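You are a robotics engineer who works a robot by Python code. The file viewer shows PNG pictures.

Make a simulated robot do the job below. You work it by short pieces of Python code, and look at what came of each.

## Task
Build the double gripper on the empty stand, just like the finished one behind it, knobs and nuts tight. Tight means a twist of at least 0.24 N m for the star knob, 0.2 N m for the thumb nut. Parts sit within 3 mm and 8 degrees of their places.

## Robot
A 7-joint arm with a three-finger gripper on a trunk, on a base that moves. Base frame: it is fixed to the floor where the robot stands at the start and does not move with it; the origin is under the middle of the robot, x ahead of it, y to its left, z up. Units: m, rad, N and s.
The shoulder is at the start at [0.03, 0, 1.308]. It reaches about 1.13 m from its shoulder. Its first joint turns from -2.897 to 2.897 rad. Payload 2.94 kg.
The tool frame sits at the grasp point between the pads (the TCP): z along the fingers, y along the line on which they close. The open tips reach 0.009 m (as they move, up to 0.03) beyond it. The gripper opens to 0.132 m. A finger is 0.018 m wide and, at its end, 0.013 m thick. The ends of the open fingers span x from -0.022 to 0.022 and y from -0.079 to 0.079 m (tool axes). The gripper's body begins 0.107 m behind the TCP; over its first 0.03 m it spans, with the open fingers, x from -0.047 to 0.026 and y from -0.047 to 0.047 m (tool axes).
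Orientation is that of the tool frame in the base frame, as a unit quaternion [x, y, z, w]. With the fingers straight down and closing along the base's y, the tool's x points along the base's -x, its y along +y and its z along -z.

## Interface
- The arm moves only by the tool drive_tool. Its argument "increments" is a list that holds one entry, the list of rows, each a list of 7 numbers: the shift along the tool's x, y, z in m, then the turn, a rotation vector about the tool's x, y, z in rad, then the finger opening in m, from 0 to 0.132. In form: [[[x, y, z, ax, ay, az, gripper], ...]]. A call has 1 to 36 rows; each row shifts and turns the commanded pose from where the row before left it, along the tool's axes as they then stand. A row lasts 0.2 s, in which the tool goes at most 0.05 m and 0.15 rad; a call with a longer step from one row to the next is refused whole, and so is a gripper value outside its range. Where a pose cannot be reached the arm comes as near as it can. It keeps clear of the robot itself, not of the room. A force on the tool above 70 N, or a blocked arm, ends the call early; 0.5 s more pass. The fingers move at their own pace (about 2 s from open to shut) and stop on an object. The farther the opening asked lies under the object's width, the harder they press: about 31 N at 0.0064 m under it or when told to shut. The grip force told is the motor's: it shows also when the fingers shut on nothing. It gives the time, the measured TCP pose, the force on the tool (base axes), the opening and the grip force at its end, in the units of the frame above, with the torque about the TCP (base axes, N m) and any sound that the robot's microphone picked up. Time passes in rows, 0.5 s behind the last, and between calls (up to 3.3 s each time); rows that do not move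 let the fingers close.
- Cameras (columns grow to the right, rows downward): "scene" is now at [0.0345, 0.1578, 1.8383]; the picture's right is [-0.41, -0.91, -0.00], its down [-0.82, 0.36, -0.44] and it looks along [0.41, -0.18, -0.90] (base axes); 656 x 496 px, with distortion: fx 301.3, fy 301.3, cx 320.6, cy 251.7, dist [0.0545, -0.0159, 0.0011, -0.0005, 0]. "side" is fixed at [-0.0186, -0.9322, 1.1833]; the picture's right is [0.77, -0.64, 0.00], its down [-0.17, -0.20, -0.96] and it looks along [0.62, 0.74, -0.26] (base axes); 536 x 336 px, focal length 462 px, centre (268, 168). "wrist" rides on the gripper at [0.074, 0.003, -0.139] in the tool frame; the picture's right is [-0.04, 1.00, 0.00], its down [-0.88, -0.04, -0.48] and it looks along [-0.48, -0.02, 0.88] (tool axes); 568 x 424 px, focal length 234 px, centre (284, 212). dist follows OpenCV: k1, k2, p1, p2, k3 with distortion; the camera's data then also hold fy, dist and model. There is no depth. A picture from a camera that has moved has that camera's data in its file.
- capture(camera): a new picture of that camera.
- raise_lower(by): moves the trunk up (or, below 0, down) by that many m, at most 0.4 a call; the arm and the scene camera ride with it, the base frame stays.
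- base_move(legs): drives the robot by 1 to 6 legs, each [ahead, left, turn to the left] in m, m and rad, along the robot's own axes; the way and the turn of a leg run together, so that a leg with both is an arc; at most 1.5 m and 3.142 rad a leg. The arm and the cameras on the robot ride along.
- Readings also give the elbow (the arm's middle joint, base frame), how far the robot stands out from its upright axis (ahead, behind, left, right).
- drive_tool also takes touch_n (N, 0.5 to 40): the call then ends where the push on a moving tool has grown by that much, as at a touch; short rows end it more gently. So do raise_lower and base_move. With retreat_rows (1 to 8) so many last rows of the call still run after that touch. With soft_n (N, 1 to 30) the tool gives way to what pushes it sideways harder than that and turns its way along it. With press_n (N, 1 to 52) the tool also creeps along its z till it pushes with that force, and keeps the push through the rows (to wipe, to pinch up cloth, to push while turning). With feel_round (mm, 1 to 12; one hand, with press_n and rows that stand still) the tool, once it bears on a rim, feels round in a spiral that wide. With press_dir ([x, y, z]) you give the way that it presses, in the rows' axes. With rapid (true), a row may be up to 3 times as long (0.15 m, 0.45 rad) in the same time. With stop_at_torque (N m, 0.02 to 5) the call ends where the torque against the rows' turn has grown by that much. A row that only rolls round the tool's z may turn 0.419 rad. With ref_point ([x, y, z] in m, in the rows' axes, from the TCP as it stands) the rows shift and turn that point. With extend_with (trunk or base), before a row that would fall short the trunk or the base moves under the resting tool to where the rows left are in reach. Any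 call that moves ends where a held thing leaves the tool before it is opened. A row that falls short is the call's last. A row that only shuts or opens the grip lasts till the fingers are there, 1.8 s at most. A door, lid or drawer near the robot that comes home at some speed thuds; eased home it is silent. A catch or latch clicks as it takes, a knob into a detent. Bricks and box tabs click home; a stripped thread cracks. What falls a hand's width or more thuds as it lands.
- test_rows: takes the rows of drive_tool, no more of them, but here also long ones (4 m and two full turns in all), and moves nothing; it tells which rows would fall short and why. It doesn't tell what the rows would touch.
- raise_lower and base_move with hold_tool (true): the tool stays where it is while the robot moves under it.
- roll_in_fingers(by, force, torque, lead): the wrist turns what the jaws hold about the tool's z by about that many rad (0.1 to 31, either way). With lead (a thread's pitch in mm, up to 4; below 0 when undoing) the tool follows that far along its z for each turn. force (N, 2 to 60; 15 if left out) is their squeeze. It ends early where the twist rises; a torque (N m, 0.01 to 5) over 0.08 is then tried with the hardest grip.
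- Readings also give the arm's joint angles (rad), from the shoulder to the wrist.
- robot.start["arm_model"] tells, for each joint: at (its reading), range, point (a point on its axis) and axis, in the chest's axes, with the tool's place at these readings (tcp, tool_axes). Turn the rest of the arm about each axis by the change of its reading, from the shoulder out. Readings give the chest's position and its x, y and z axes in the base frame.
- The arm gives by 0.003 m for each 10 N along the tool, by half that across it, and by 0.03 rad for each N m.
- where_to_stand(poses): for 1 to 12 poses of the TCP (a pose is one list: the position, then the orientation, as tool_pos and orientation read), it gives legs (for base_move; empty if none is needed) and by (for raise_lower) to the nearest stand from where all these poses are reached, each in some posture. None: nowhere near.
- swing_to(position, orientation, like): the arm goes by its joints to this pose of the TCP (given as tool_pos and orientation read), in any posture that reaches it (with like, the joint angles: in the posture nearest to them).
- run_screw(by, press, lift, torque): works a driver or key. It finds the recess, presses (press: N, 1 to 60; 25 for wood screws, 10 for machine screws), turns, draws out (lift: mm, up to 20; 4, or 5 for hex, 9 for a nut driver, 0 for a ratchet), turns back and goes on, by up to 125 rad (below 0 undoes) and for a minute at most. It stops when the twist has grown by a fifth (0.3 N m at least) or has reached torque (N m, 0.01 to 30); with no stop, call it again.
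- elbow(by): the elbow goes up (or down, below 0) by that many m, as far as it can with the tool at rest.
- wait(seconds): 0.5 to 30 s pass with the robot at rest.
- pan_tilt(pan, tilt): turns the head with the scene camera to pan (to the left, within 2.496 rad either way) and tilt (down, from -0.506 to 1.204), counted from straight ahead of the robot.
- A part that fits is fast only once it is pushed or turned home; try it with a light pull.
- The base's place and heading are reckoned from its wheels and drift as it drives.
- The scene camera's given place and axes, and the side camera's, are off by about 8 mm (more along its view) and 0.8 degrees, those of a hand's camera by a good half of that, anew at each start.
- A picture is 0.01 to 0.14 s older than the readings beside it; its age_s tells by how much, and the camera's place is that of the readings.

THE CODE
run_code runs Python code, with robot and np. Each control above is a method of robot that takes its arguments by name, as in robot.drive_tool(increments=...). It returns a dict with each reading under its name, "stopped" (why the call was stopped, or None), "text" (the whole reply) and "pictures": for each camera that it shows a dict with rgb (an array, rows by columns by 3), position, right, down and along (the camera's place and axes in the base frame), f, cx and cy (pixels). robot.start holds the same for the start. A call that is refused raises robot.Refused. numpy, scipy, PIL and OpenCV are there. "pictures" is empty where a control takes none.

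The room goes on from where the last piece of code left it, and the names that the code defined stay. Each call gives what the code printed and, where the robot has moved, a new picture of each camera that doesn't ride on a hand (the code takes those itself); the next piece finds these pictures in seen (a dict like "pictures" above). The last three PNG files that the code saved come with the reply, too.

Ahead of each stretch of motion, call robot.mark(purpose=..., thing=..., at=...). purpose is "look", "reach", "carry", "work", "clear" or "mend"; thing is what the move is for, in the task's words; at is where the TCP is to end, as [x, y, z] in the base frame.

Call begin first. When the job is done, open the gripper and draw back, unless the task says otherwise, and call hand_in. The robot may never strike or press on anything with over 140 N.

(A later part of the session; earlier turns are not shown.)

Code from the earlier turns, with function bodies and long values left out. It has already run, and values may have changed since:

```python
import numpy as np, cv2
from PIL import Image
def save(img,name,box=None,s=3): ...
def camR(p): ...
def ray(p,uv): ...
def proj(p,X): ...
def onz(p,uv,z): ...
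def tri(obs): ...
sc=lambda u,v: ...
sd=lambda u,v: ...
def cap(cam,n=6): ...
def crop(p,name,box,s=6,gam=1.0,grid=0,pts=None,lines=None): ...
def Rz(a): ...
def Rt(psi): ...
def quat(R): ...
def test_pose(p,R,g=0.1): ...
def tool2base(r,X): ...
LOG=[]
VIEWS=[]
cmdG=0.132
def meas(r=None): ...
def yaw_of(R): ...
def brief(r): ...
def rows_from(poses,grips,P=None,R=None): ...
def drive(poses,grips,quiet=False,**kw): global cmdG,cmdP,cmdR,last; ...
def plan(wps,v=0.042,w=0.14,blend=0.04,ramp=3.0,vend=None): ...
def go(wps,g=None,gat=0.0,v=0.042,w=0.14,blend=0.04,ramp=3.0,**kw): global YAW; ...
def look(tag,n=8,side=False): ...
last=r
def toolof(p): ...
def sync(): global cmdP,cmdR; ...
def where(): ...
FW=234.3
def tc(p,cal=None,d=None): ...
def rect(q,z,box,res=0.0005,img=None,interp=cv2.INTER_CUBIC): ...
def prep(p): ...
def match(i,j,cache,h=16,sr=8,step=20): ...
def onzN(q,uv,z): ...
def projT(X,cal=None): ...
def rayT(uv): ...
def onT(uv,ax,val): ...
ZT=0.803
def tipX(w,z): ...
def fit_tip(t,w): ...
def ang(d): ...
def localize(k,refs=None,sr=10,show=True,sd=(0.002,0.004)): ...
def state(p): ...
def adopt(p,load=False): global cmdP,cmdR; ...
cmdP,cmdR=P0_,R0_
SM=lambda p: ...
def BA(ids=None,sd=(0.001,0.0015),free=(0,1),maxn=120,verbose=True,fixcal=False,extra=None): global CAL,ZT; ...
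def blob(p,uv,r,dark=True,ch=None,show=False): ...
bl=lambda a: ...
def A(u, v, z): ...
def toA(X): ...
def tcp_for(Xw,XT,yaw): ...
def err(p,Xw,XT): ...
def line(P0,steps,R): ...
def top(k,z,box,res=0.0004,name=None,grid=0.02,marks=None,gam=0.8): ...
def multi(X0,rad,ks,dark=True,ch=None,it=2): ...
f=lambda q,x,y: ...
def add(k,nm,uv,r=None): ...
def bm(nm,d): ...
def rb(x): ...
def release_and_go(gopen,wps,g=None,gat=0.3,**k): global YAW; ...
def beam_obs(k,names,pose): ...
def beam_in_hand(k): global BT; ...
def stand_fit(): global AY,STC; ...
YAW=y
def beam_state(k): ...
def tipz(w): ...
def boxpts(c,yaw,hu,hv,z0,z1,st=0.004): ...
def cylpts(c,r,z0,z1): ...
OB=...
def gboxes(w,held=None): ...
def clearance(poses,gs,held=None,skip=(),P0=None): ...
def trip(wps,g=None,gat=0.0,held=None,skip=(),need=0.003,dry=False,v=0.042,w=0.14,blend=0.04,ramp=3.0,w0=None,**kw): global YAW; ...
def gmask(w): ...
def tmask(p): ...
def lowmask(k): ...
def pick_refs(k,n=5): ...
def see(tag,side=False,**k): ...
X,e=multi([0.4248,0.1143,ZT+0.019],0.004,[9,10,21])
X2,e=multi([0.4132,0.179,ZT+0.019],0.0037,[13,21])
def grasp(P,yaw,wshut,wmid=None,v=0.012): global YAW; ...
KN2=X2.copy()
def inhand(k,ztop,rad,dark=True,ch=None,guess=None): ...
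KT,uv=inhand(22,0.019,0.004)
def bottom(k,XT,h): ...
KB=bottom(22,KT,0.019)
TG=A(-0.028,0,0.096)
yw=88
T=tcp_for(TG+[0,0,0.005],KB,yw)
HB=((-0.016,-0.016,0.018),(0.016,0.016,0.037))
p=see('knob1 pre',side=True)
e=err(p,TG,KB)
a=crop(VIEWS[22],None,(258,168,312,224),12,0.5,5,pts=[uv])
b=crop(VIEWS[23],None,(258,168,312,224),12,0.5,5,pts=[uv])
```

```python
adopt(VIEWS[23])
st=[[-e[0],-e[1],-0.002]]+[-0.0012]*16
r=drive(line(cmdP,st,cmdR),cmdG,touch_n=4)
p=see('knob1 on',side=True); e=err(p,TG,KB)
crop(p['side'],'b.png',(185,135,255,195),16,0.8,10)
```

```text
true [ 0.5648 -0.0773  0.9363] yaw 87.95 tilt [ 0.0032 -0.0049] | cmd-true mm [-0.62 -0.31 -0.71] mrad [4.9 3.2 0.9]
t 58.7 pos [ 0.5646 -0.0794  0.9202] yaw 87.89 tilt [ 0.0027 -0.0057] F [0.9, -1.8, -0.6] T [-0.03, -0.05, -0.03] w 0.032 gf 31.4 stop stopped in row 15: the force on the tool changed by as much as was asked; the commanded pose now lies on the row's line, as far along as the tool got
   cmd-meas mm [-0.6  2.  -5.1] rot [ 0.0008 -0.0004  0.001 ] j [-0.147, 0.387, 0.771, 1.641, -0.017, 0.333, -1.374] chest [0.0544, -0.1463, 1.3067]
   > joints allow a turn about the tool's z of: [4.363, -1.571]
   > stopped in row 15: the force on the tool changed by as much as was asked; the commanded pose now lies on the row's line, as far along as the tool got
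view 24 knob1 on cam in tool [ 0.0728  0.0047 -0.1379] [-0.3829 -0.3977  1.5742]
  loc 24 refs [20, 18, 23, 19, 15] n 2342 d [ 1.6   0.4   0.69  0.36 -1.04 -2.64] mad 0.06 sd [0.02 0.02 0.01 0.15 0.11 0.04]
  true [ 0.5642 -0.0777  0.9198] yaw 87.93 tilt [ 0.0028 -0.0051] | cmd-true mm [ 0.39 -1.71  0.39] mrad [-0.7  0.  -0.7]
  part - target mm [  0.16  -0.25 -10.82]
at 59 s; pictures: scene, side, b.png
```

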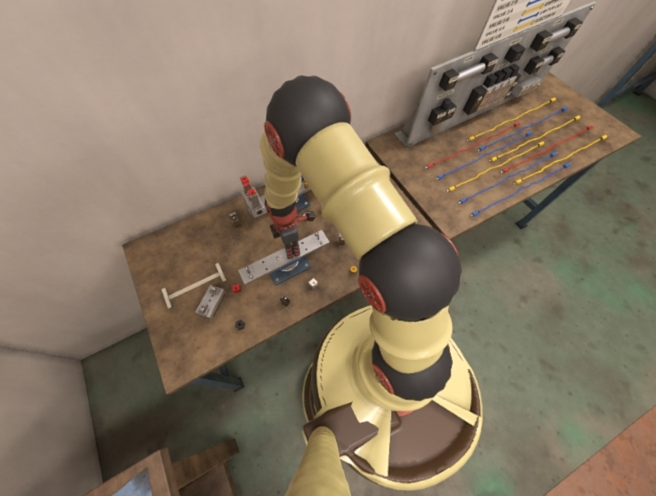

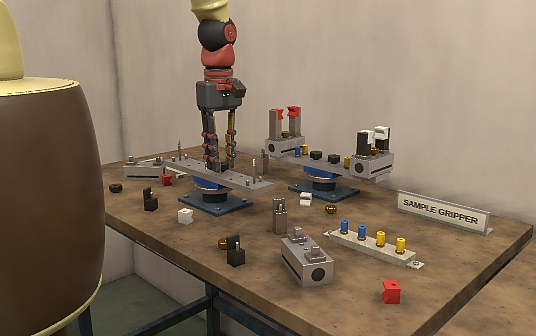

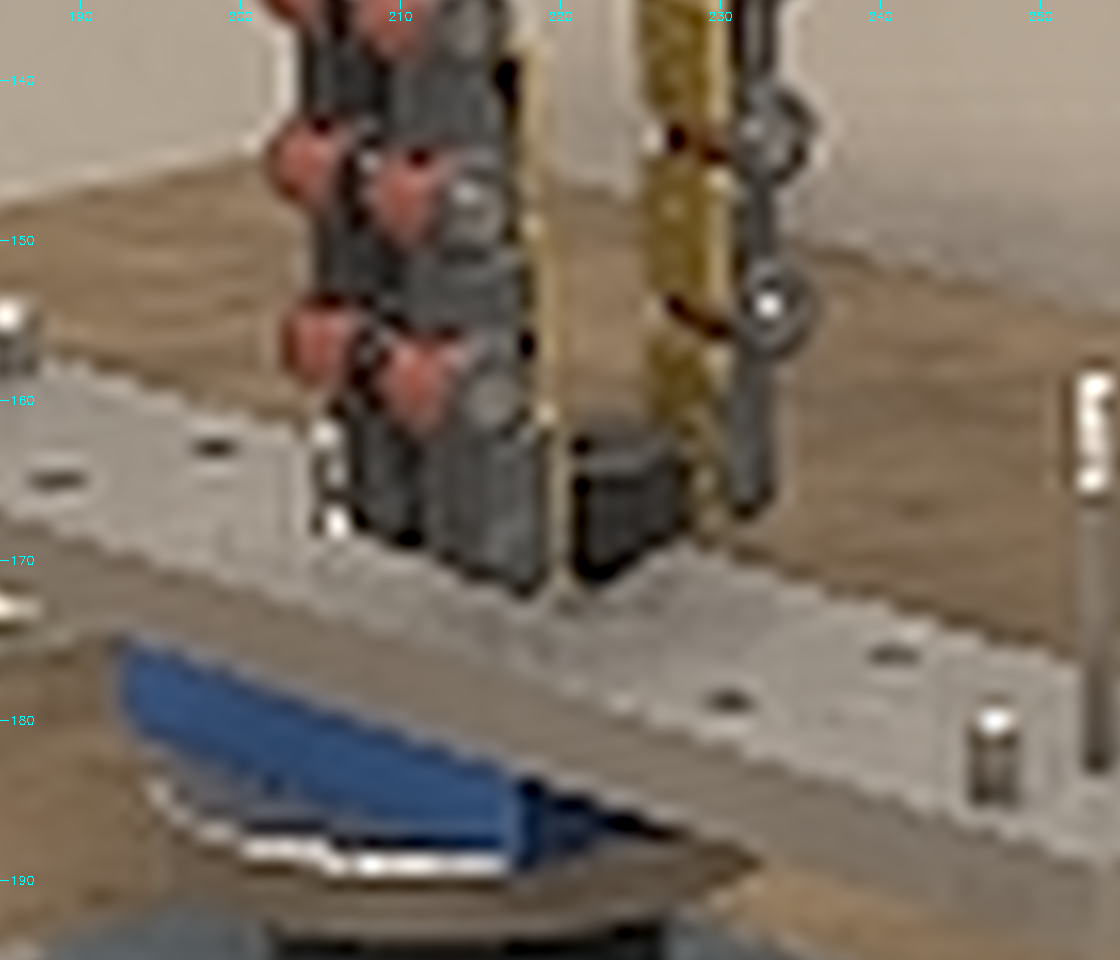

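```python
def roll(**k):
    global last,cmdP,cmdR,YAW,cmdG
    r=robot.roll_in_fingers(**k); last=r; LOG.append(dict(kw=k,r={a:b for a,b in r.items() if a!='pictures'})); brief(r)
    cmdP,cmdR=meas(r); cmdG=r['gripper_width']; y=yaw_of(cmdR); YAW=y+360*np.round((np.degrees(-r['joint angles'][0]-r['joint angles'][6])-y)/360); return r
robot.mark(purpose='work',thing='star knob',at=(cmdP-[0,0,0.005]).tolist())
roll(by=9.0,force=15,torque=0.32,lead=1.25)
p=see('knob1 roll',side=True); print(YAW)
a=crop(VIEWS[24],None,(250,160,320,230),9,0.5,5); b=crop(p,None,(250,160,320,230),9,0.5,5); Image.fromarray(np.hstack([a,b])).save('a.png')
crop(p['side'],'b.png',(185,135,255,195),16,0.8,10)
```

```text
t 86.9 pos [ 0.5621 -0.0796  0.9173] yaw -67.73 tilt [-0.0028 -0.0078] F [0.5, -0.7, -0.1] T [0.0, -0.02, 0.03] w 0.0474 gf 0.0 stop None
   cmd-meas mm [2.5 0.2 2.9] rot [0.0007 0.0167 2.7161] j [-0.143, 0.393, 0.773, 1.634, -0.014, 0.34, 1.339] chest [0.054, -0.1459, 1.3067]
   > mean force: [0.25, 0.71, -0.46]
   > fingers rolled: 9.006
   > strokes: 4
view 25 knob1 roll cam in tool [ 0.0741  0.0046 -0.1393] [-0.3817 -0.3981  1.5789]
  loc 25 refs [20, 17, 11, 19, 12] n 1311 d [-0.1   0.74  0.48 -0.55  0.59  0.82] mad 0.08 sd [0.03 0.02 0.02 0.12 0.15 0.06]
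  true [ 0.5635 -0.0781  0.918 ] yaw -67.76 tilt [-0.0025 -0.0075] | cmd-true mm [-1.41 -1.53 -0.72] mrad [-0.3  0.3  0.5]
-67.730856088606
at 87 s; pictures: scene, side, a.png, b.png
```

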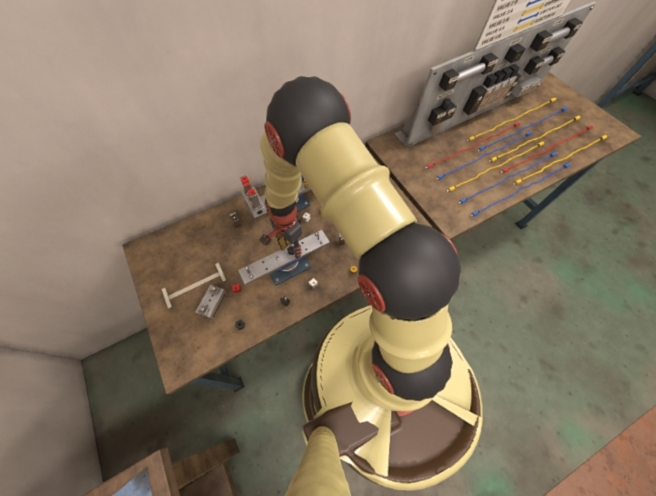

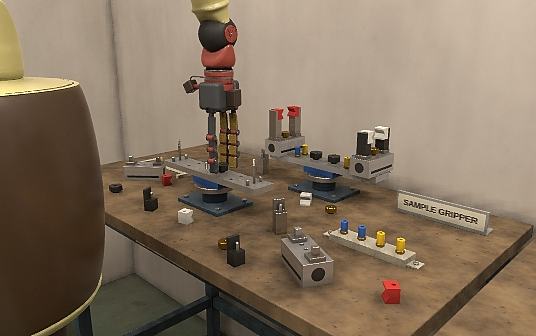

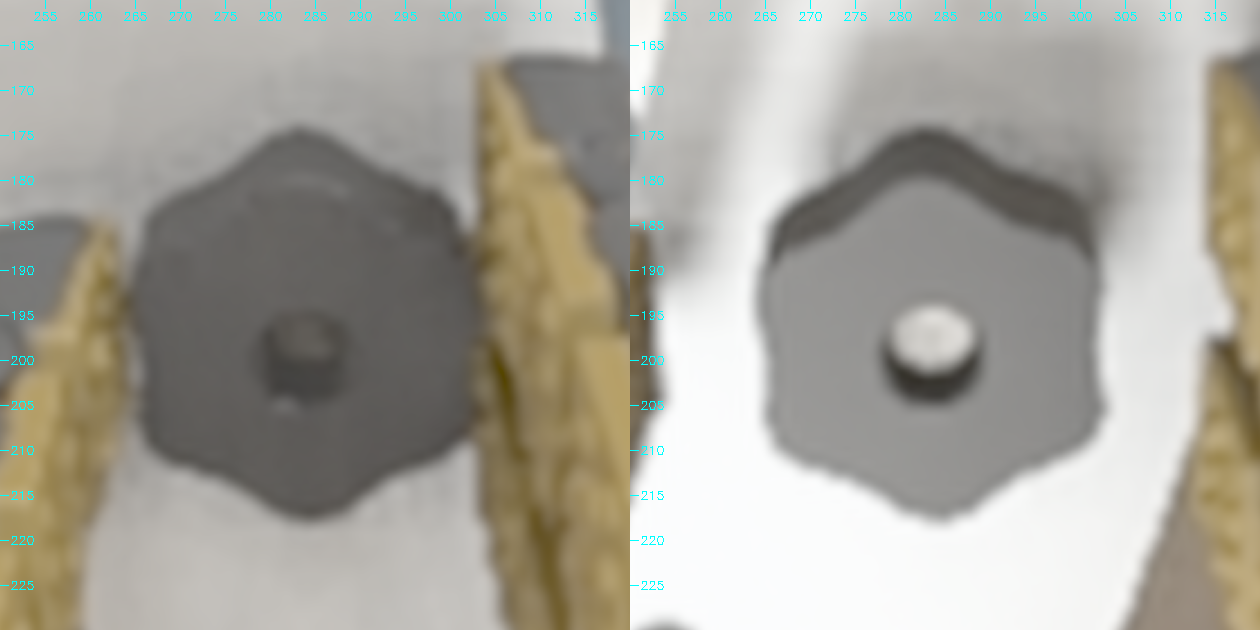

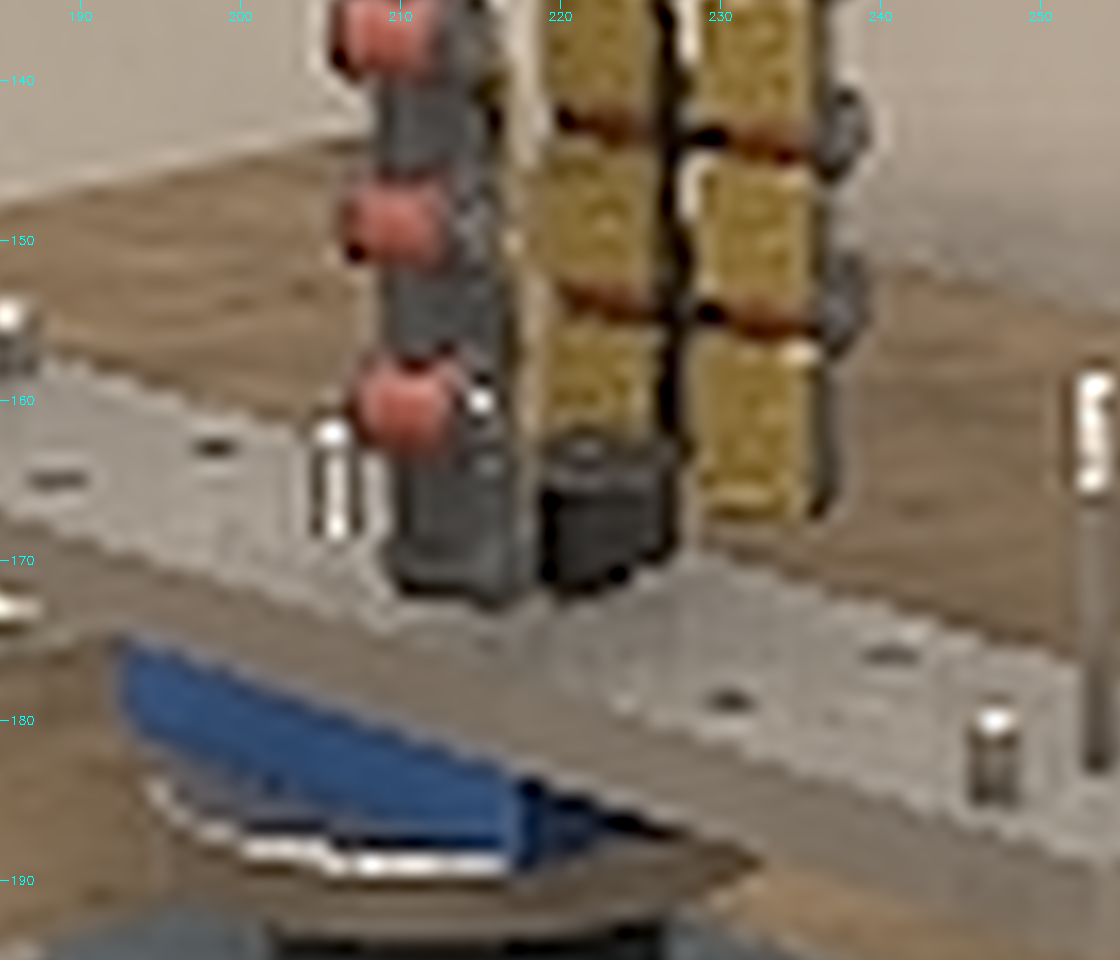

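```python
roll(by=26.0,force=15,torque=0.32,lead=1.25)
p=see('knob1 roll2',side=True); print(YAW)
a=crop(VIEWS[25],None,(250,160,320,230),9,0.5,5); b=crop(p,None,(250,160,320,230),9,0.5,5); Image.fromarray(np.hstack([a,b])).save('a.png')
crop(p['side'],'b.png',(185,135,255,195),16,0.8,10)
```

```text
t 154.0 pos [ 0.5619 -0.0788  0.9141] yaw -69.64 tilt [-0.0123 -0.0036] F [0.3, 0.2, 0.6] T [0.02, 0.03, -0.01] w 0.0479 gf 0.1 stop the twist at the wrist rose to the torque asked for
   cmd-meas mm [ 0.2 -0.8  3.2] rot [-0.0039 -0.0093  0.0333] j [-0.143, 0.4, 0.782, 1.62, -0.002, 0.349, 1.358] chest [0.054, -0.146, 1.3067]
   > mean force: [-0.15, 1.38, -0.35]
   > fingers rolled: 16.074
   > strokes: 7
   > stopped: the twist at the wrist rose to the torque asked for
view 26 knob1 roll2 cam in tool [ 0.074   0.0046 -0.1393] [-0.3823 -0.398   1.577 ]
  loc 26 refs [25, 20, 19, 11, 17] n 1696 d [-0.79  0.7  -0.57 -1.1   1.53 -0.26] mad 0.07 sd [0.03 0.02 0.01 0.13 0.13 0.05]
  true [ 0.5628 -0.0775  0.9138] yaw -69.62 tilt [-0.0128 -0.0043] | cmd-true mm [-0.92 -1.34  0.29] mrad [ 0.7 -0.5 -0.3]
-69.63639492946355
at 154 s; pictures: scene, side, a.png, b.png
```

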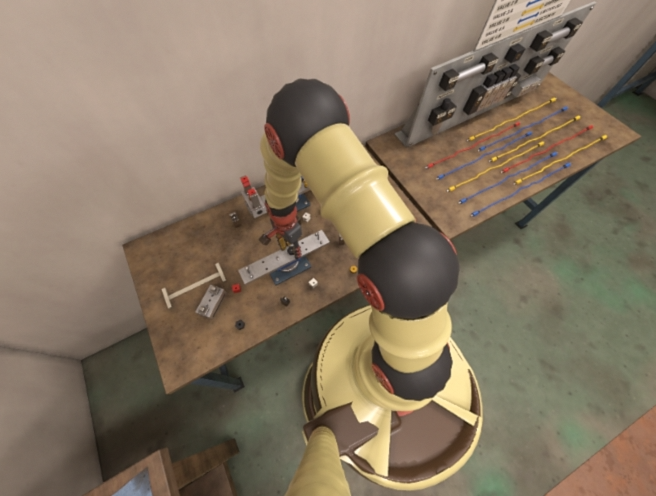

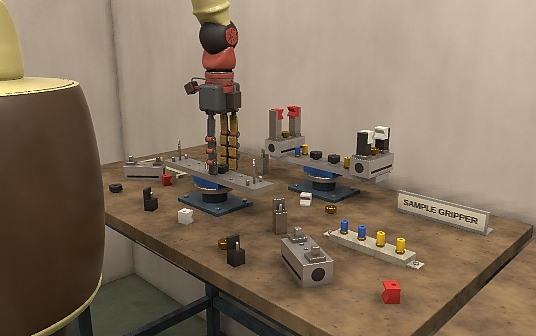

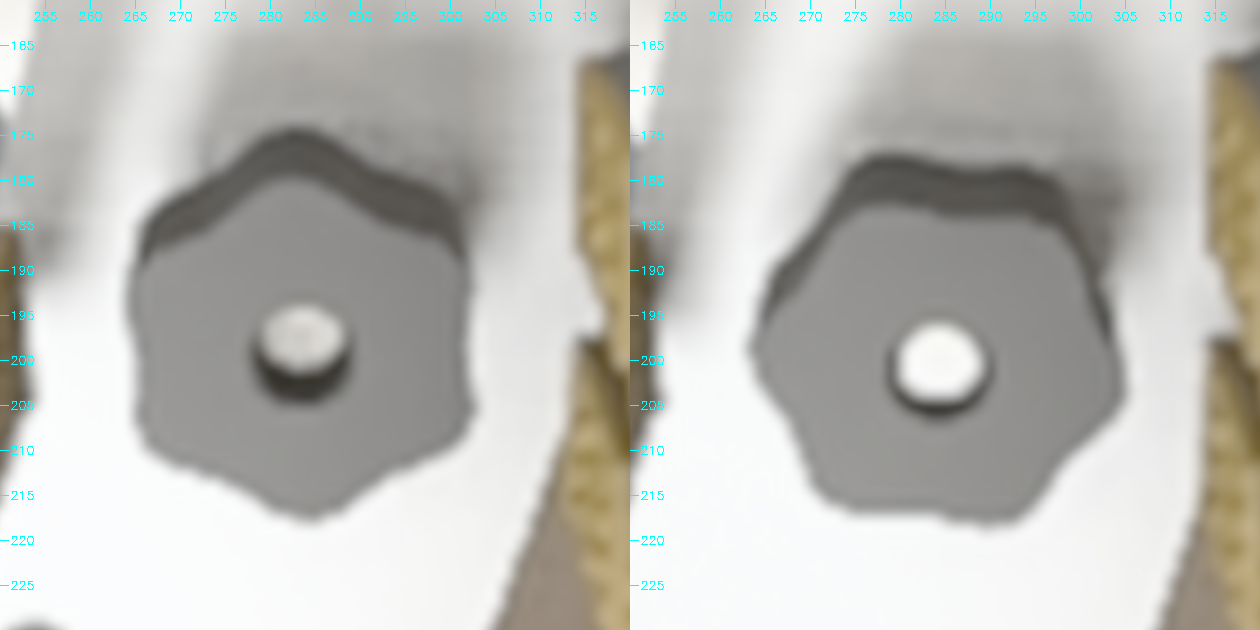

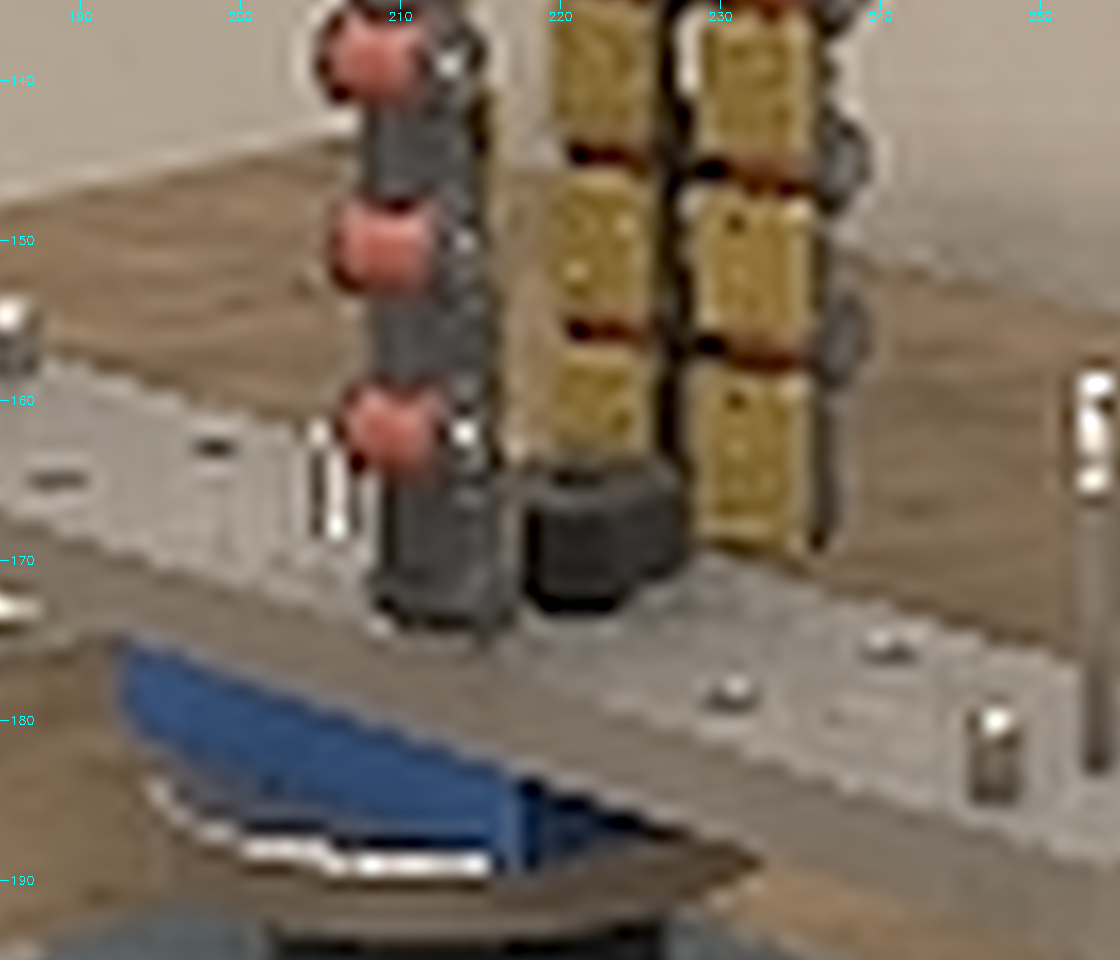

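```python
OB['knobR']=cylpts(A(-0.028,0,0),0.016,0.08,0.099); del OB['studR']
adopt(VIEWS[26])
K=np.array([KN2[0],KN2[1],ZT+0.0372])
robot.mark(purpose='reach',thing='second star knob',at=K.tolist())
cmdG=0.047
trip([(cmdP+[0,0,0.055],YAW),([0.435,0.13,0.955],15),(K+[0,0,0.022],25)],g=0.046,gat=1.0,blend=0.03)
p=see('over knob2')
X,e=multi(KN2,0.0039,[21,27]); print(X.round(4),X[2]-ZT,e)
q=tc(p); uv=blob(p,proj(q,X)[0],4.3); X=onz(q,uv,ZT+0.019); print(X)
save(p['rgb'],'a.png',None,2)
```

```text
true [ 0.5628 -0.0775  0.9138] yaw -69.62 tilt [-0.0128 -0.0043] | cmd-true mm [-0.92 -1.34  0.29] mrad [ 0.7 -0.5 -0.3]
  rows 17 clear [('beam', np.float64(6.4), 0), ('knobR', np.float64(6.7), 0), ('knob2', np.float64(10.6), 16), ('flange', np.float64(21.3), 0), ('bstudL', np.float64(25.4), 8)]
t 157.9 pos [0.4121 0.1771 0.8588] yaw 25.07 tilt [ 0.0028 -0.0035] F [-0.4, 1.0, 0.3] T [-0.04, 0.05, 0.03] w 0.0472 gf 0.0 stop None
   cmd-meas mm [ 1.4  1.2 -1.8] rot [ 0.0035  0.0028 -0.0012] j [-0.775, 0.473, 0.848, 1.599, -0.014, 0.218, 0.353] chest [0.0528, -0.1433, 1.3066]
   > joints allow a turn about the tool's z of: [2.618, -3.316]
view 27 over knob2 cam in tool [ 0.0737  0.0039 -0.1375] [-0.3848 -0.3989  1.5792]
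  loc 27 refs [21, 10, 22, 11, 19] n 458 d [ 0.31 -0.17 -0.09 -0.65 -0.4  -1.04] mad 0.08 sd [0.07 0.07 0.09 0.58 0.59 0.35]
  true [0.4124 0.1782 0.8573] yaw 24.92 tilt [ 0.0039 -0.0009] | cmd-true mm [ 1.06  0.03 -0.37] mrad [0.9 3.9 1.4]
[0.4135 0.1783 0.8166] 0.01883611190979495 [array([-0.,  0.]), array([-0., -0.])]
[0.41346343 0.17828029 0.81677527]
at 158 s; pictures: scene, side, a.png
```

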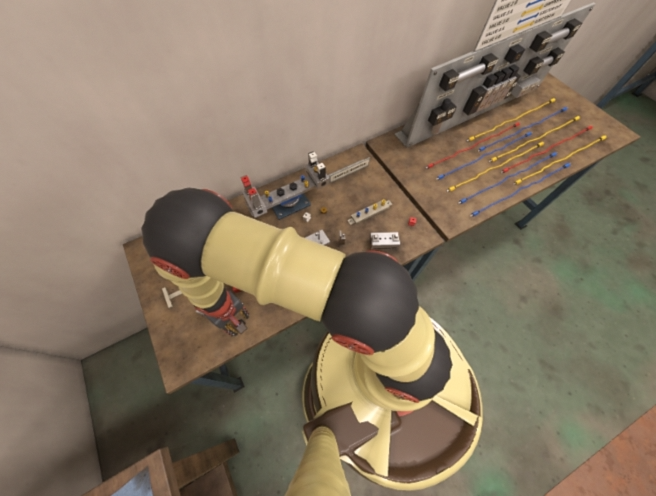

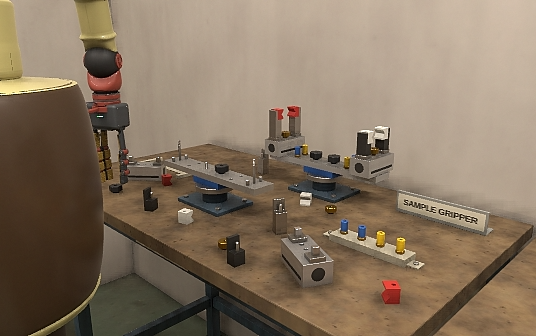

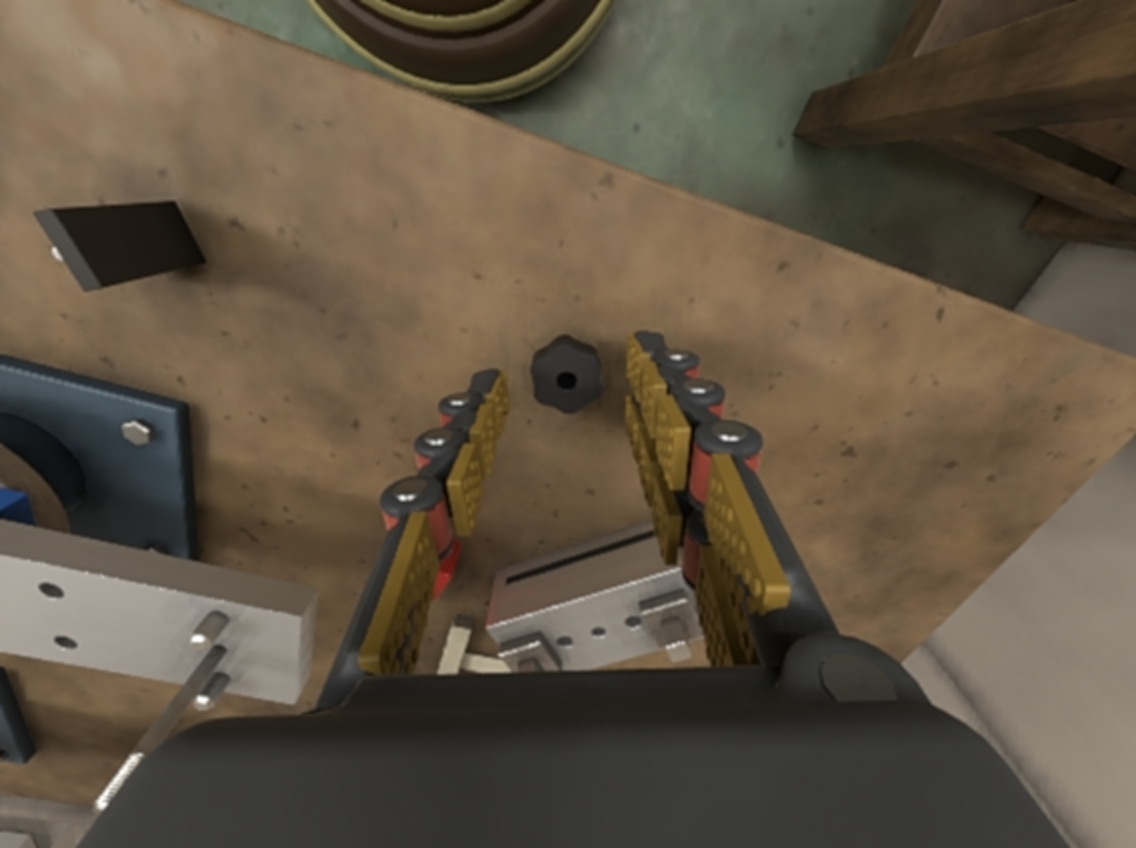

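```python
adopt(VIEWS[27])
grasp([X[0],X[1],ZT+0.0365],26,0.020)
p=see('knob2 gripped'); k=len(VIEWS)-1
KT,uv=inhand(k,0.019,0.004); KB=bottom(k,KT,0.019)
assert 0.030<last['gripper_width']<0.034 and np.linalg.norm(KT[:2])<0.002
adopt(p,True); del OB['knob2']
TG=A(0.028,0,0.096); yw=112
T=tcp_for(TG+[0,0,0.005],KB,yw)
robot.mark(purpose='carry',thing='second star knob',at=(T-[0,0,0.016]).tolist())
trip([(cmdP+[0.01,-0.05,0.13],65),(T+[0,0,0.03],yw),(T,yw)],held=HB,blend=0.05)
p=see('knob2 pre'); e=err(p,TG,KB)
crop(p,'a.png',(200,110,370,280),6,0.6,10,pts=[uv])
```

```text
true [0.4124 0.1782 0.8573] yaw 24.92 tilt [ 0.0039 -0.0009] | cmd-true mm [ 1.06  0.03 -0.37] mrad [0.9 3.9 1.4]
t 160.1 pos [0.4131 0.1778 0.8332] yaw 26.35 tilt [0.0019 0.0005] F [0.1, -0.3, 0.4] T [0.0, -0.01, 0.0] w 0.0322 gf 30.7 stop None
   cmd-meas mm [0.4 0.5 1.1] rot [-0.0004  0.0019 -0.0061] j [-0.773, 0.524, 0.859, 1.562, 0.002, 0.188, 0.309] chest [0.053, -0.1431, 1.3066]
   > joints allow a turn about the tool's z of: [2.618, -3.316]
view 28 knob2 gripped cam in tool [ 0.074   0.0031 -0.1396] [-0.3851 -0.3979  1.577 ]
  loc 28 refs [27, 22, 11, 21, 13] n 717 d [-0.12 -0.33 -0.25 -0.91 -0.31 -0.86] mad 0.07 sd [0.03 0.03 0.03 0.33 0.31 0.16]
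  true [0.4129 0.1781 0.8337] yaw 26.35 tilt [0.0025 0.0029] | cmd-true mm [0.57 0.17 0.56] mrad [-2.9  2.5 -6.1]
   blob [284.   201.63   5.24   0.37  -0.06] mad 0.06
  in hand mm [-0.64  0.66 16.94] uv [284.   201.63]
  true [0.4129 0.1781 0.8337] yaw 26.35 tilt [0.0025 0.0029] | cmd-true mm [0.57 0.17 0.56] mrad [-2.9  2.5 -6.1]
  rows 15 clear [('studL', np.float64(3.9), 14), ('knobR', np.float64(16.4), 14), ('beam', np.float64(19.9), 14), ('bstudL', np.float64(32.9), 9), ('flange', np.float64(34.9), 14)]
t 163.5 pos [ 0.5589 -0.0269  0.9361] yaw 111.86 tilt [-0.0011 -0.0017] F [0.1, 0.3, -0.4] T [0.01, -0.01, 0.0] w 0.0322 gf 30.9 stop None
   cmd-meas mm [ 0.7  4.3 -1.4] rot [ 0.0017 -0.0011  0.0025] j [-0.25, 0.361, 0.764, 1.635, -0.005, 0.379, -1.698] chest [0.0556, -0.1454, 1.3065]
   > joints allow a turn about the tool's z of: [4.712, -1.222]
view 29 knob2 pre cam in tool [ 0.074   0.0021 -0.1396] [-0.3825 -0.398   1.5814]
  loc 29 refs [20, 17, 25, 15, 26] n 2373 d [ 0.43  1.14 -0.04 -0.25 -1.17  1.01] mad 0.07 sd [0.03 0.02 0.01 0.16 0.15 0.04]
  true [ 0.5601 -0.0255  0.9366] yaw 111.71 tilt [-0.002 -0.003] | cmd-true mm [-0.5   2.9  -1.93] mrad [ 3. -2.  5.]
  part - target mm [ 0.43 -3.    6.93]
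at 164 s; pictures: scene, side, a.png
```

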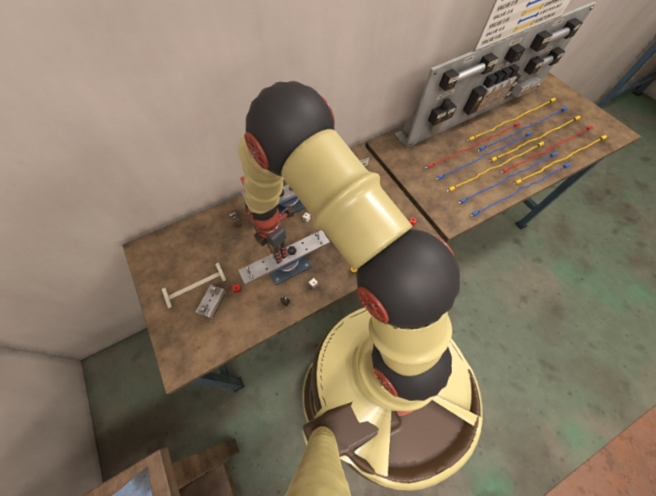

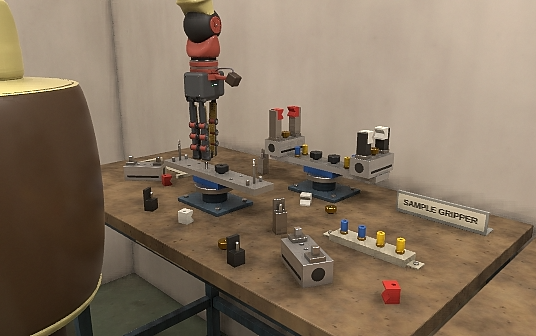

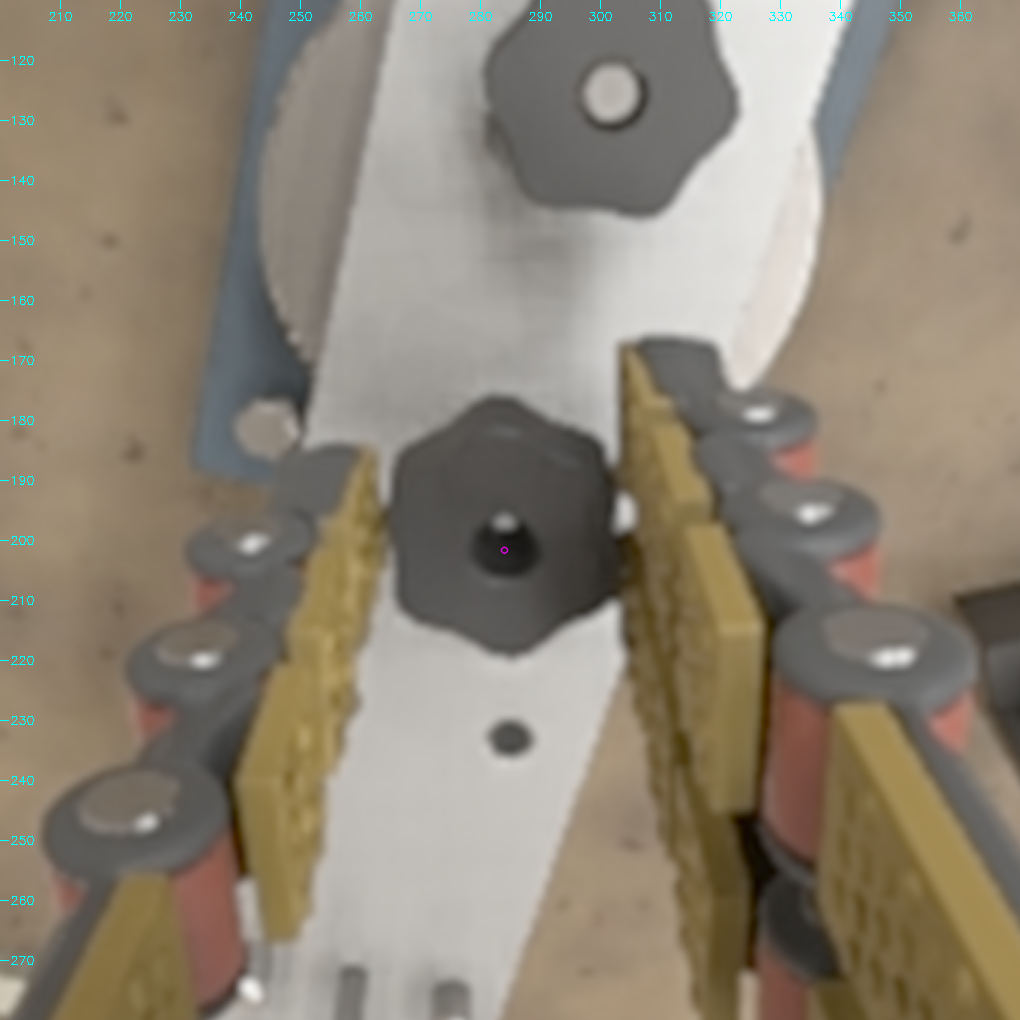

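```python
def align(TG,XT,h=0.0025,tol=0.0005,tag='align',Rn=None,maxit=2):
    """from the last picture: bring tool point XT to h above TG; look; again only if still off"""
    p=VIEWS[-1]
    for it in range(maxit):
        q=tc(p); e=q['P']+q['R']@XT-TG
        if np.linalg.norm(e[:2])<tol+0.0004 and (Rn is None or it>0): break
        adopt(p); R=cmdR if Rn is None else Rn
        P=TG+[0,0,min(h,e[2]) if it==0 else e[2]-0.0005]-R@XT
        a,_=plan([(P,R)],v=0.004,ramp=1.0); drive(a,cmdG,quiet=True)
        p=see(tag); err(p,TG,XT)
    return p
def insert(TG,XT,depth,step=0.0012,touch=4,tag='in',side=False,fast=None):
    p=VIEWS[-1]; q=tc(p); e=q['P']+q['R']@XT-TG; adopt(p)
    st=[[-e[0],-e[1],-min(0.001,max(e[2]-0.001,0.0003))]]; z=e[2]+st[0][2]
    while z>-depth:
        s=fast[2] if fast and -fast[1]<z<-fast[0] else step
        st.append(-s); z-=s
    r=drive(line(cmdP,st,cmdR),cmdG,touch_n=touch)
    p=see(tag,side=side); return p,err(p,TG,XT)
align(TG,KB,tag='knob2 al')
p,e=insert(TG,KB,0.014,tag='knob2 on')
for rows in ([[0,0,0.00008,0,0,0.41,0.02]],[[0.0002,0.0002,0.00008,0,0,0.41,0.02]]):
    try: print(robot.test_rows(increments=[rows])['text'])
    except Exception as ex: print('refused',ex)
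```

```text
true [ 0.5601 -0.0255  0.9366] yaw 111.71 tilt [-0.002 -0.003] | cmd-true mm [-0.5   2.9  -1.93] mrad [ 3. -2.  5.]
view 30 knob2 al cam in tool [ 0.0735  0.003  -0.1399] [-0.3838 -0.3993  1.5784]
  loc 30 refs [29, 20, 17, 25, 15] n 2946 d [ 0.9   0.78  0.84 -0.54 -1.12 -0.6 ] mad 0.06 sd [0.02 0.01 0.01 0.07 0.09 0.03]
  true [ 0.5597 -0.0203  0.9315] yaw 111.67 tilt [-0.0032 -0.0029] | cmd-true mm [-0.08 -2.17  0.72] mrad [-0.1 -1.2  0.7]
  part - target mm [0.04 2.17 1.78]
  true [ 0.5597 -0.0203  0.9315] yaw 111.67 tilt [-0.0032 -0.0029] | cmd-true mm [-0.08 -2.17  0.72] mrad [-0.1 -1.2  0.7]
view 31 knob2 al cam in tool [ 0.0732  0.0036 -0.1399] [-0.3826 -0.4016  1.578 ]
  loc 31 refs [30, 29, 20, 17, 25] n 3493 d [ 0.47 -0.15 -1.23 -1.53  0.65 -0.58] mad 0.06 sd [0.02 0.01 0.01 0.06 0.08 0.03]
  true [ 0.5595 -0.022   0.9306] yaw 111.66 tilt [-0.0032 -0.0025] | cmd-true mm [ 0.22 -0.44  0.42] mrad [-0.4  0.1  0.2]
  part - target mm [-0.22  0.45  0.85]
  true [ 0.5595 -0.022   0.9306] yaw 111.66 tilt [-0.0032 -0.0025] | cmd-true mm [ 0.22 -0.44  0.42] mrad [-0.4  0.1  0.2]
t 168.4 pos [ 0.5586 -0.0228  0.9193] yaw 111.76 tilt [-0.0022 -0.0033] F [1.7, -2.0, -1.2] T [-0.07, 0.01, 0.05] w 0.0322 gf 30.7 stop stopped in row 13: the force on the tool changed by as much as was asked; the commanded pose now lies on the row's line, as far along as the tool got
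   cmd-meas mm [ 1.1  0.3 -4.6] rot [ 0.0008  0.0009 -0.0018] j [-0.257, 0.396, 0.775, 1.613, -0.007, 0.354, -1.688] chest [0.0561, -0.1458, 1.3065]
   > joints allow a turn about the tool's z of: [4.712, -1.222]
   > stopped in row 13: the force on the tool changed by as much as was asked; the commanded pose now lies on the row's line, as far along as the tool got
view 32 knob2 on cam in tool [ 0.0735  0.0036 -0.1376] [-0.3806 -0.3994  1.5779]
  loc 32 refs [31, 30, 29, 17, 20] n 3974 d [ 1.75  0.38  0.94  0.19  1.59 -0.65] mad 0.06 sd [0.02 0.01 0.01 0.05 0.07 0.03]
  true [ 0.5597 -0.0221  0.9188] yaw 111.68 tilt [-0.0032 -0.0032] | cmd-true mm [-1.13 -0.67  0.46] mrad [-0.1 -0.9  1.3]
  part - target mm [  0.06   0.31 -10.87]
every row is in reach
every row is in reach
at 168 s; pictures: scene, side
```

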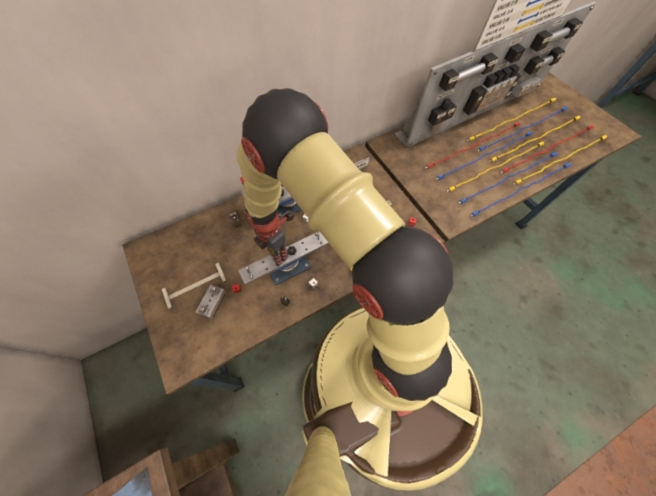

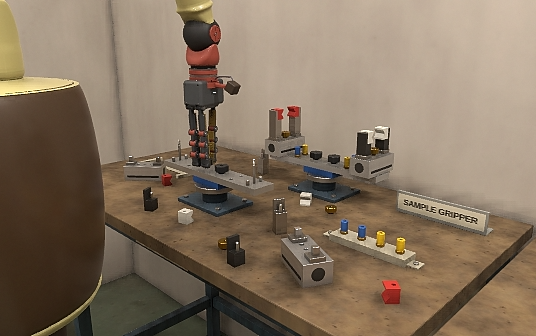

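```python
def prof(total,step=0.41,ends=(0.5,)):
    """row sizes for a turn, eased at both ends"""
    e=list(ends); n=max(int(np.ceil(abs(total)/step-2*sum(e))),0)
    w=np.array(e+[1]*n+e[::-1],float); return (w/w.sum()*total).tolist()
def raw(rows,quiet=False,**kw):
    global last,cmdP,cmdR,YAW,cmdG
    r=robot.drive_tool(increments=[[[float(x) for x in w] for w in rows]],**kw); last=r; cmdG=rows[-1][6]
    LOG.append(dict(kw=kw,rows=rows,r={a:b for a,b in r.items() if a!='pictures'}))
    cmdP,cmdR=meas(r); y=yaw_of(cmdR); YAW=y+360*np.round((np.degrees(-r['joint angles'][0]-r['joint angles'][6])-y)/360)
    if not quiet: brief(r)
    return r
def turn_rows(a,g,pitch,**k): return [[0,0,pitch*d/(2*np.pi),0,0,d,g] for d in prof(a,**k)]
robot.mark(purpose='work',thing='second star knob',at=(cmdP-[0,0,0.005]).tolist())
ref=[float(KT[0]),float(KT[1]),0.0]
for kw,pt in(({'ref_point':ref},0.00125),({},0.00125),({},0)):
    try:
        r=raw(turn_rows(3.8,0.020,pt),stop_at_torque=0.12,**kw); print('ok',kw,pt); break
    except robot.Refused as ex: print('refused',ex)
p=see('knob2 s1'); e=err(p,TG,KB); print(YAW)
```

```text
t 171.0 pos [ 0.557  -0.0232  0.917 ] yaw -105.94 tilt [-0.0016 -0.0012] F [-1.3, -0.7, 3.1] T [0.07, -0.04, 0.02] w 0.0322 gf 30.8 stop None
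   cmd-meas mm [0. 0. 0.] rot [0. 0. 0.] j [-0.255, 0.4, 0.773, 1.614, 0.003, 0.353, 2.1] chest [0.0535, -0.1474, 1.3067]
   > joints allow a turn about the tool's z of: [0.873, -5.061]
ok {'ref_point': [-0.0006427469810496219, 0.0006606756514054209, 0.0]} 0.00125
view 33 knob2 s1 cam in tool [ 0.0748  0.0051 -0.1397] [-0.3801 -0.3982  1.5768]
  loc 33 refs [20, 26, 28, 11, 19] n 1148 d [-1.    1.34  0.37 -2.08  0.83  0.16] mad 0.08 sd [0.03 0.02 0.02 0.11 0.15 0.07]
  true [ 0.5583 -0.0215  0.918 ] yaw -105.90 tilt [-0.0025 -0.0019] | cmd-true mm [-1.3  -1.72 -0.99] mrad [ 0.7 -0.9 -0.7]
  part - target mm [ -0.1   -0.02 -11.72]
-105.939275925256
at 171 s; pictures: scene, side
```

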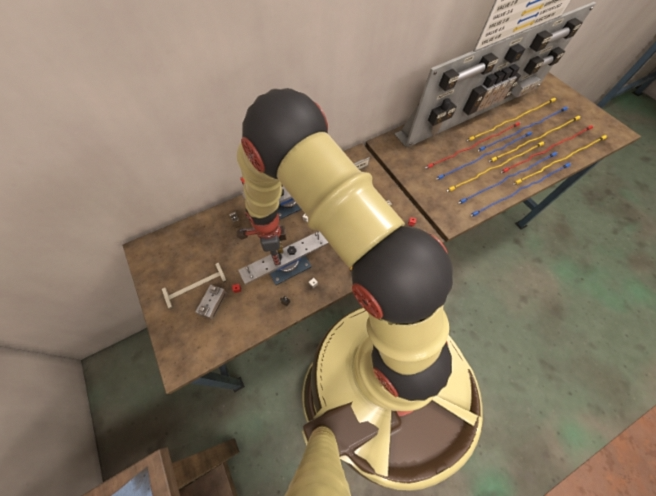

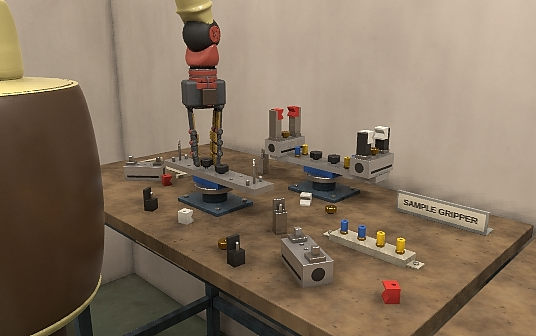

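```python
def stroke(back,fwd,gopen,gshut,pitch,ref,stop=0.12,step=0.41,quiet=True):
    rows=[[0,0,0,0,0,0,gopen]]+turn_rows(-back,gopen,0)+[[0,0,0,0,0,0,gshut]]
    if fwd: rows+=turn_rows(fwd,gshut,pitch,step=step)
    assert len(rows)<=36
    r=raw(rows,quiet=quiet,stop_at_torque=stop,ref_point=ref)
    print('t',r['t'],'yaw %.1f'%YAW,'z',r['tool_pos'][2],'F',r['wrist_force'],'T',r['wrist_torque'],'w',r['gripper_width'],r['gripper_force'],r['stopped'],[l for l in r['text'].split('\n') if 'sound' in l or 'heard' in l])
    return r
tot=3.8
for i in range(5):
    r=stroke(3.8,3.8,0.040,0.024,0.00125,ref)
    if r['stopped'] or max(abs(np.array(r['wrist_force'])))>12: break
    tot+=3.8
print(tot)
p=see('knob2 s6'); e=err(p,TG,KB)
crop(p,'a.png',(250,160,320,230),9,0.5,5)
```

```text
t 177.8 yaw -106.3 z 0.916 F [-2.7, -4.1, -0.5] T [-0.02, -0.04, 0.01] w 0.0317 30.4 None []
t 184.6 yaw -106.2 z 0.9156 F [-2.7, 0.9, 2.1] T [-0.06, -0.04, -0.01] w 0.0317 30.1 None []
t 191.2 yaw -106.0 z 0.9134 F [1.3, -1.4, -0.4] T [0.0, -0.02, 0.0] w 0.0317 29.4 None []
t 197.8 yaw -105.8 z 0.9118 F [1.0, -2.1, -0.9] T [0.01, -0.03, 0.02] w 0.0308 29.8 None []
t 204.4 yaw -105.9 z 0.9118 F [2.1, -1.1, 0.1] T [0.01, -0.02, 0.0] w 0.0319 29.8 None []
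22.8
view 34 knob2 s6 cam in tool [ 0.0757  0.0016 -0.1392] [-0.3846 -0.4002  1.5772]
  loc 34 refs [33, 20, 26, 28, 11] n 1514 d [ 0.22  0.08 -0.19  0.35 -1.29  3.82] mad 0.07 sd [0.02 0.01 0.01 0.08 0.11 0.05]
  true [ 0.559  -0.0213  0.912 ] yaw -105.72 tilt [-0.0043 -0.0047] | cmd-true mm [ 0.56 -1.66 -0.2 ] mrad [ 2.7  1.7 -3.9]
  part - target mm [  0.58   0.02 -17.71]
at 204 s; pictures: scene, side, a.png
```

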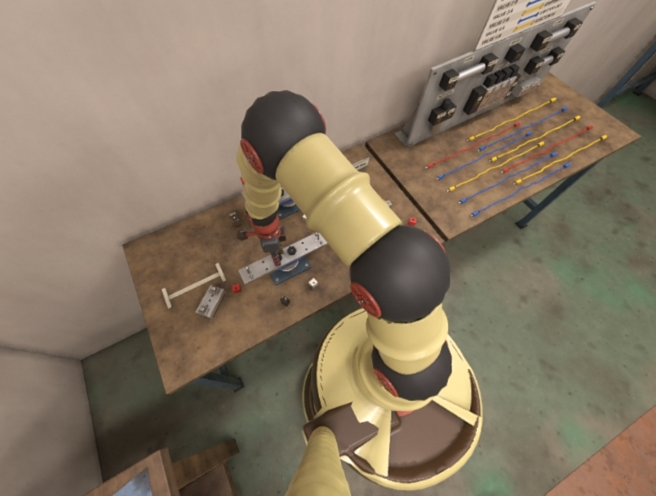

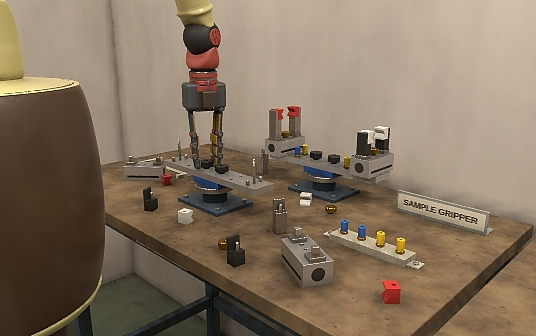

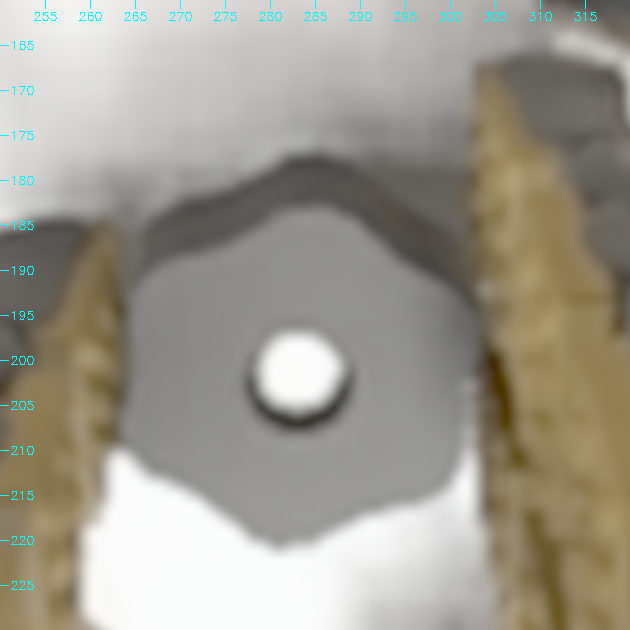

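```python
rows=[[0,0,0,0,0,0,0.040]]+turn_rows(-3.8,0.040,0.0028)+[[0,0,0,0,0,0,0.020]]+[[0,0,0,0,0,d,0.020] for d in [0.2,0.3,0.3,0.25]+[0.13]*19]
print(len(rows))
r=raw(rows,stop_at_torque=0.1,ref_point=ref); print(YAW,'turned',np.radians(111.8-YAW))
```

```text
36
t 212.0 pos [ 0.5579 -0.0237  0.915 ] yaw -23.77 tilt [0. 0.] F [2.0, -1.8, 0.1] T [-0.03, -0.07, -0.09] w 0.0319 gf 30.6 stop stopped in row 29: the torque grew by the amount asked; the commanded pose is now the measured one
   cmd-meas mm [0. 0. 0.] rot [0. 0. 0.] j [-0.255, 0.405, 0.771, 1.618, 0.0, 0.344, 0.668] chest [0.0562, -0.1465, 1.3061]
   > joints allow a turn about the tool's z of: [2.269, -3.665]
   > stopped in row 29: the torque grew by the amount asked; the commanded pose is now the measured one
-23.765517720581947 turned 2.366064636394873
at 212 s; pictures: scene, side
```

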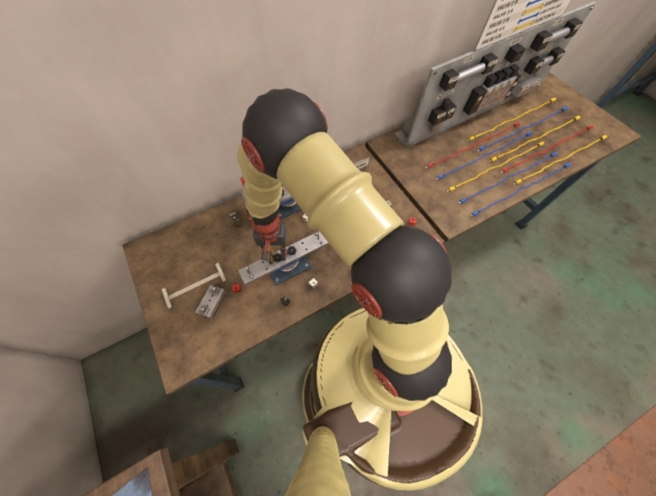

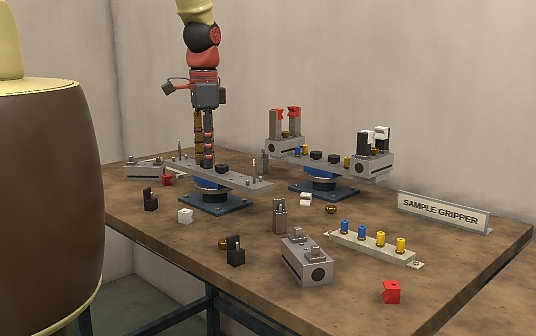

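```python
def tighten(target,g,ref,first=0.08,maxn=12,maxtot=0.9):
    d=first; tot=0; hist=[]
    for i in range(maxn):
        n=max(int(np.ceil(d/0.04)),1)
        r=raw([[0,0,0,0,0,d/n,g]]*n,quiet=True,ref_point=ref,stop_at_torque=0.6); tot+=d; T=r['wrist_torque'][2]; hist.append((tot,T))
        print('turn %.3f yaw %.2f'%(tot,YAW),'T',r['wrist_torque'],'F',r['wrist_force'],r['gripper_width'],r['stopped'],[l for l in r['text'].split('\n') if 'sound' in l or 'hear' in l])
        if T>=target or r['stopped'] or tot>maxtot: break
        k=(hist[-1][1]-hist[-2][1])/(hist[-1][0]-hist[-2][0]) if i else 2.0
        d=float(np.clip((target+0.02-T)/max(k,0.8),0.02,0.12))
tighten(0.31,0.020,ref,first=0.06)
```

```text
turn 0.060 yaw -26.71 T [0.0, -0.01, 0.18] F [2.1, -1.3, 1.8] 0.0319 None []
turn 0.135 yaw -31.10 T [0.0, -0.04, 0.25] F [2.3, -1.9, 2.8] 0.0319 None []
turn 0.221 yaw -35.64 T [-0.01, -0.06, 0.33] F [2.6, -3.2, 1.9] 0.0319 None []
at 214 s; pictures: scene, side
```

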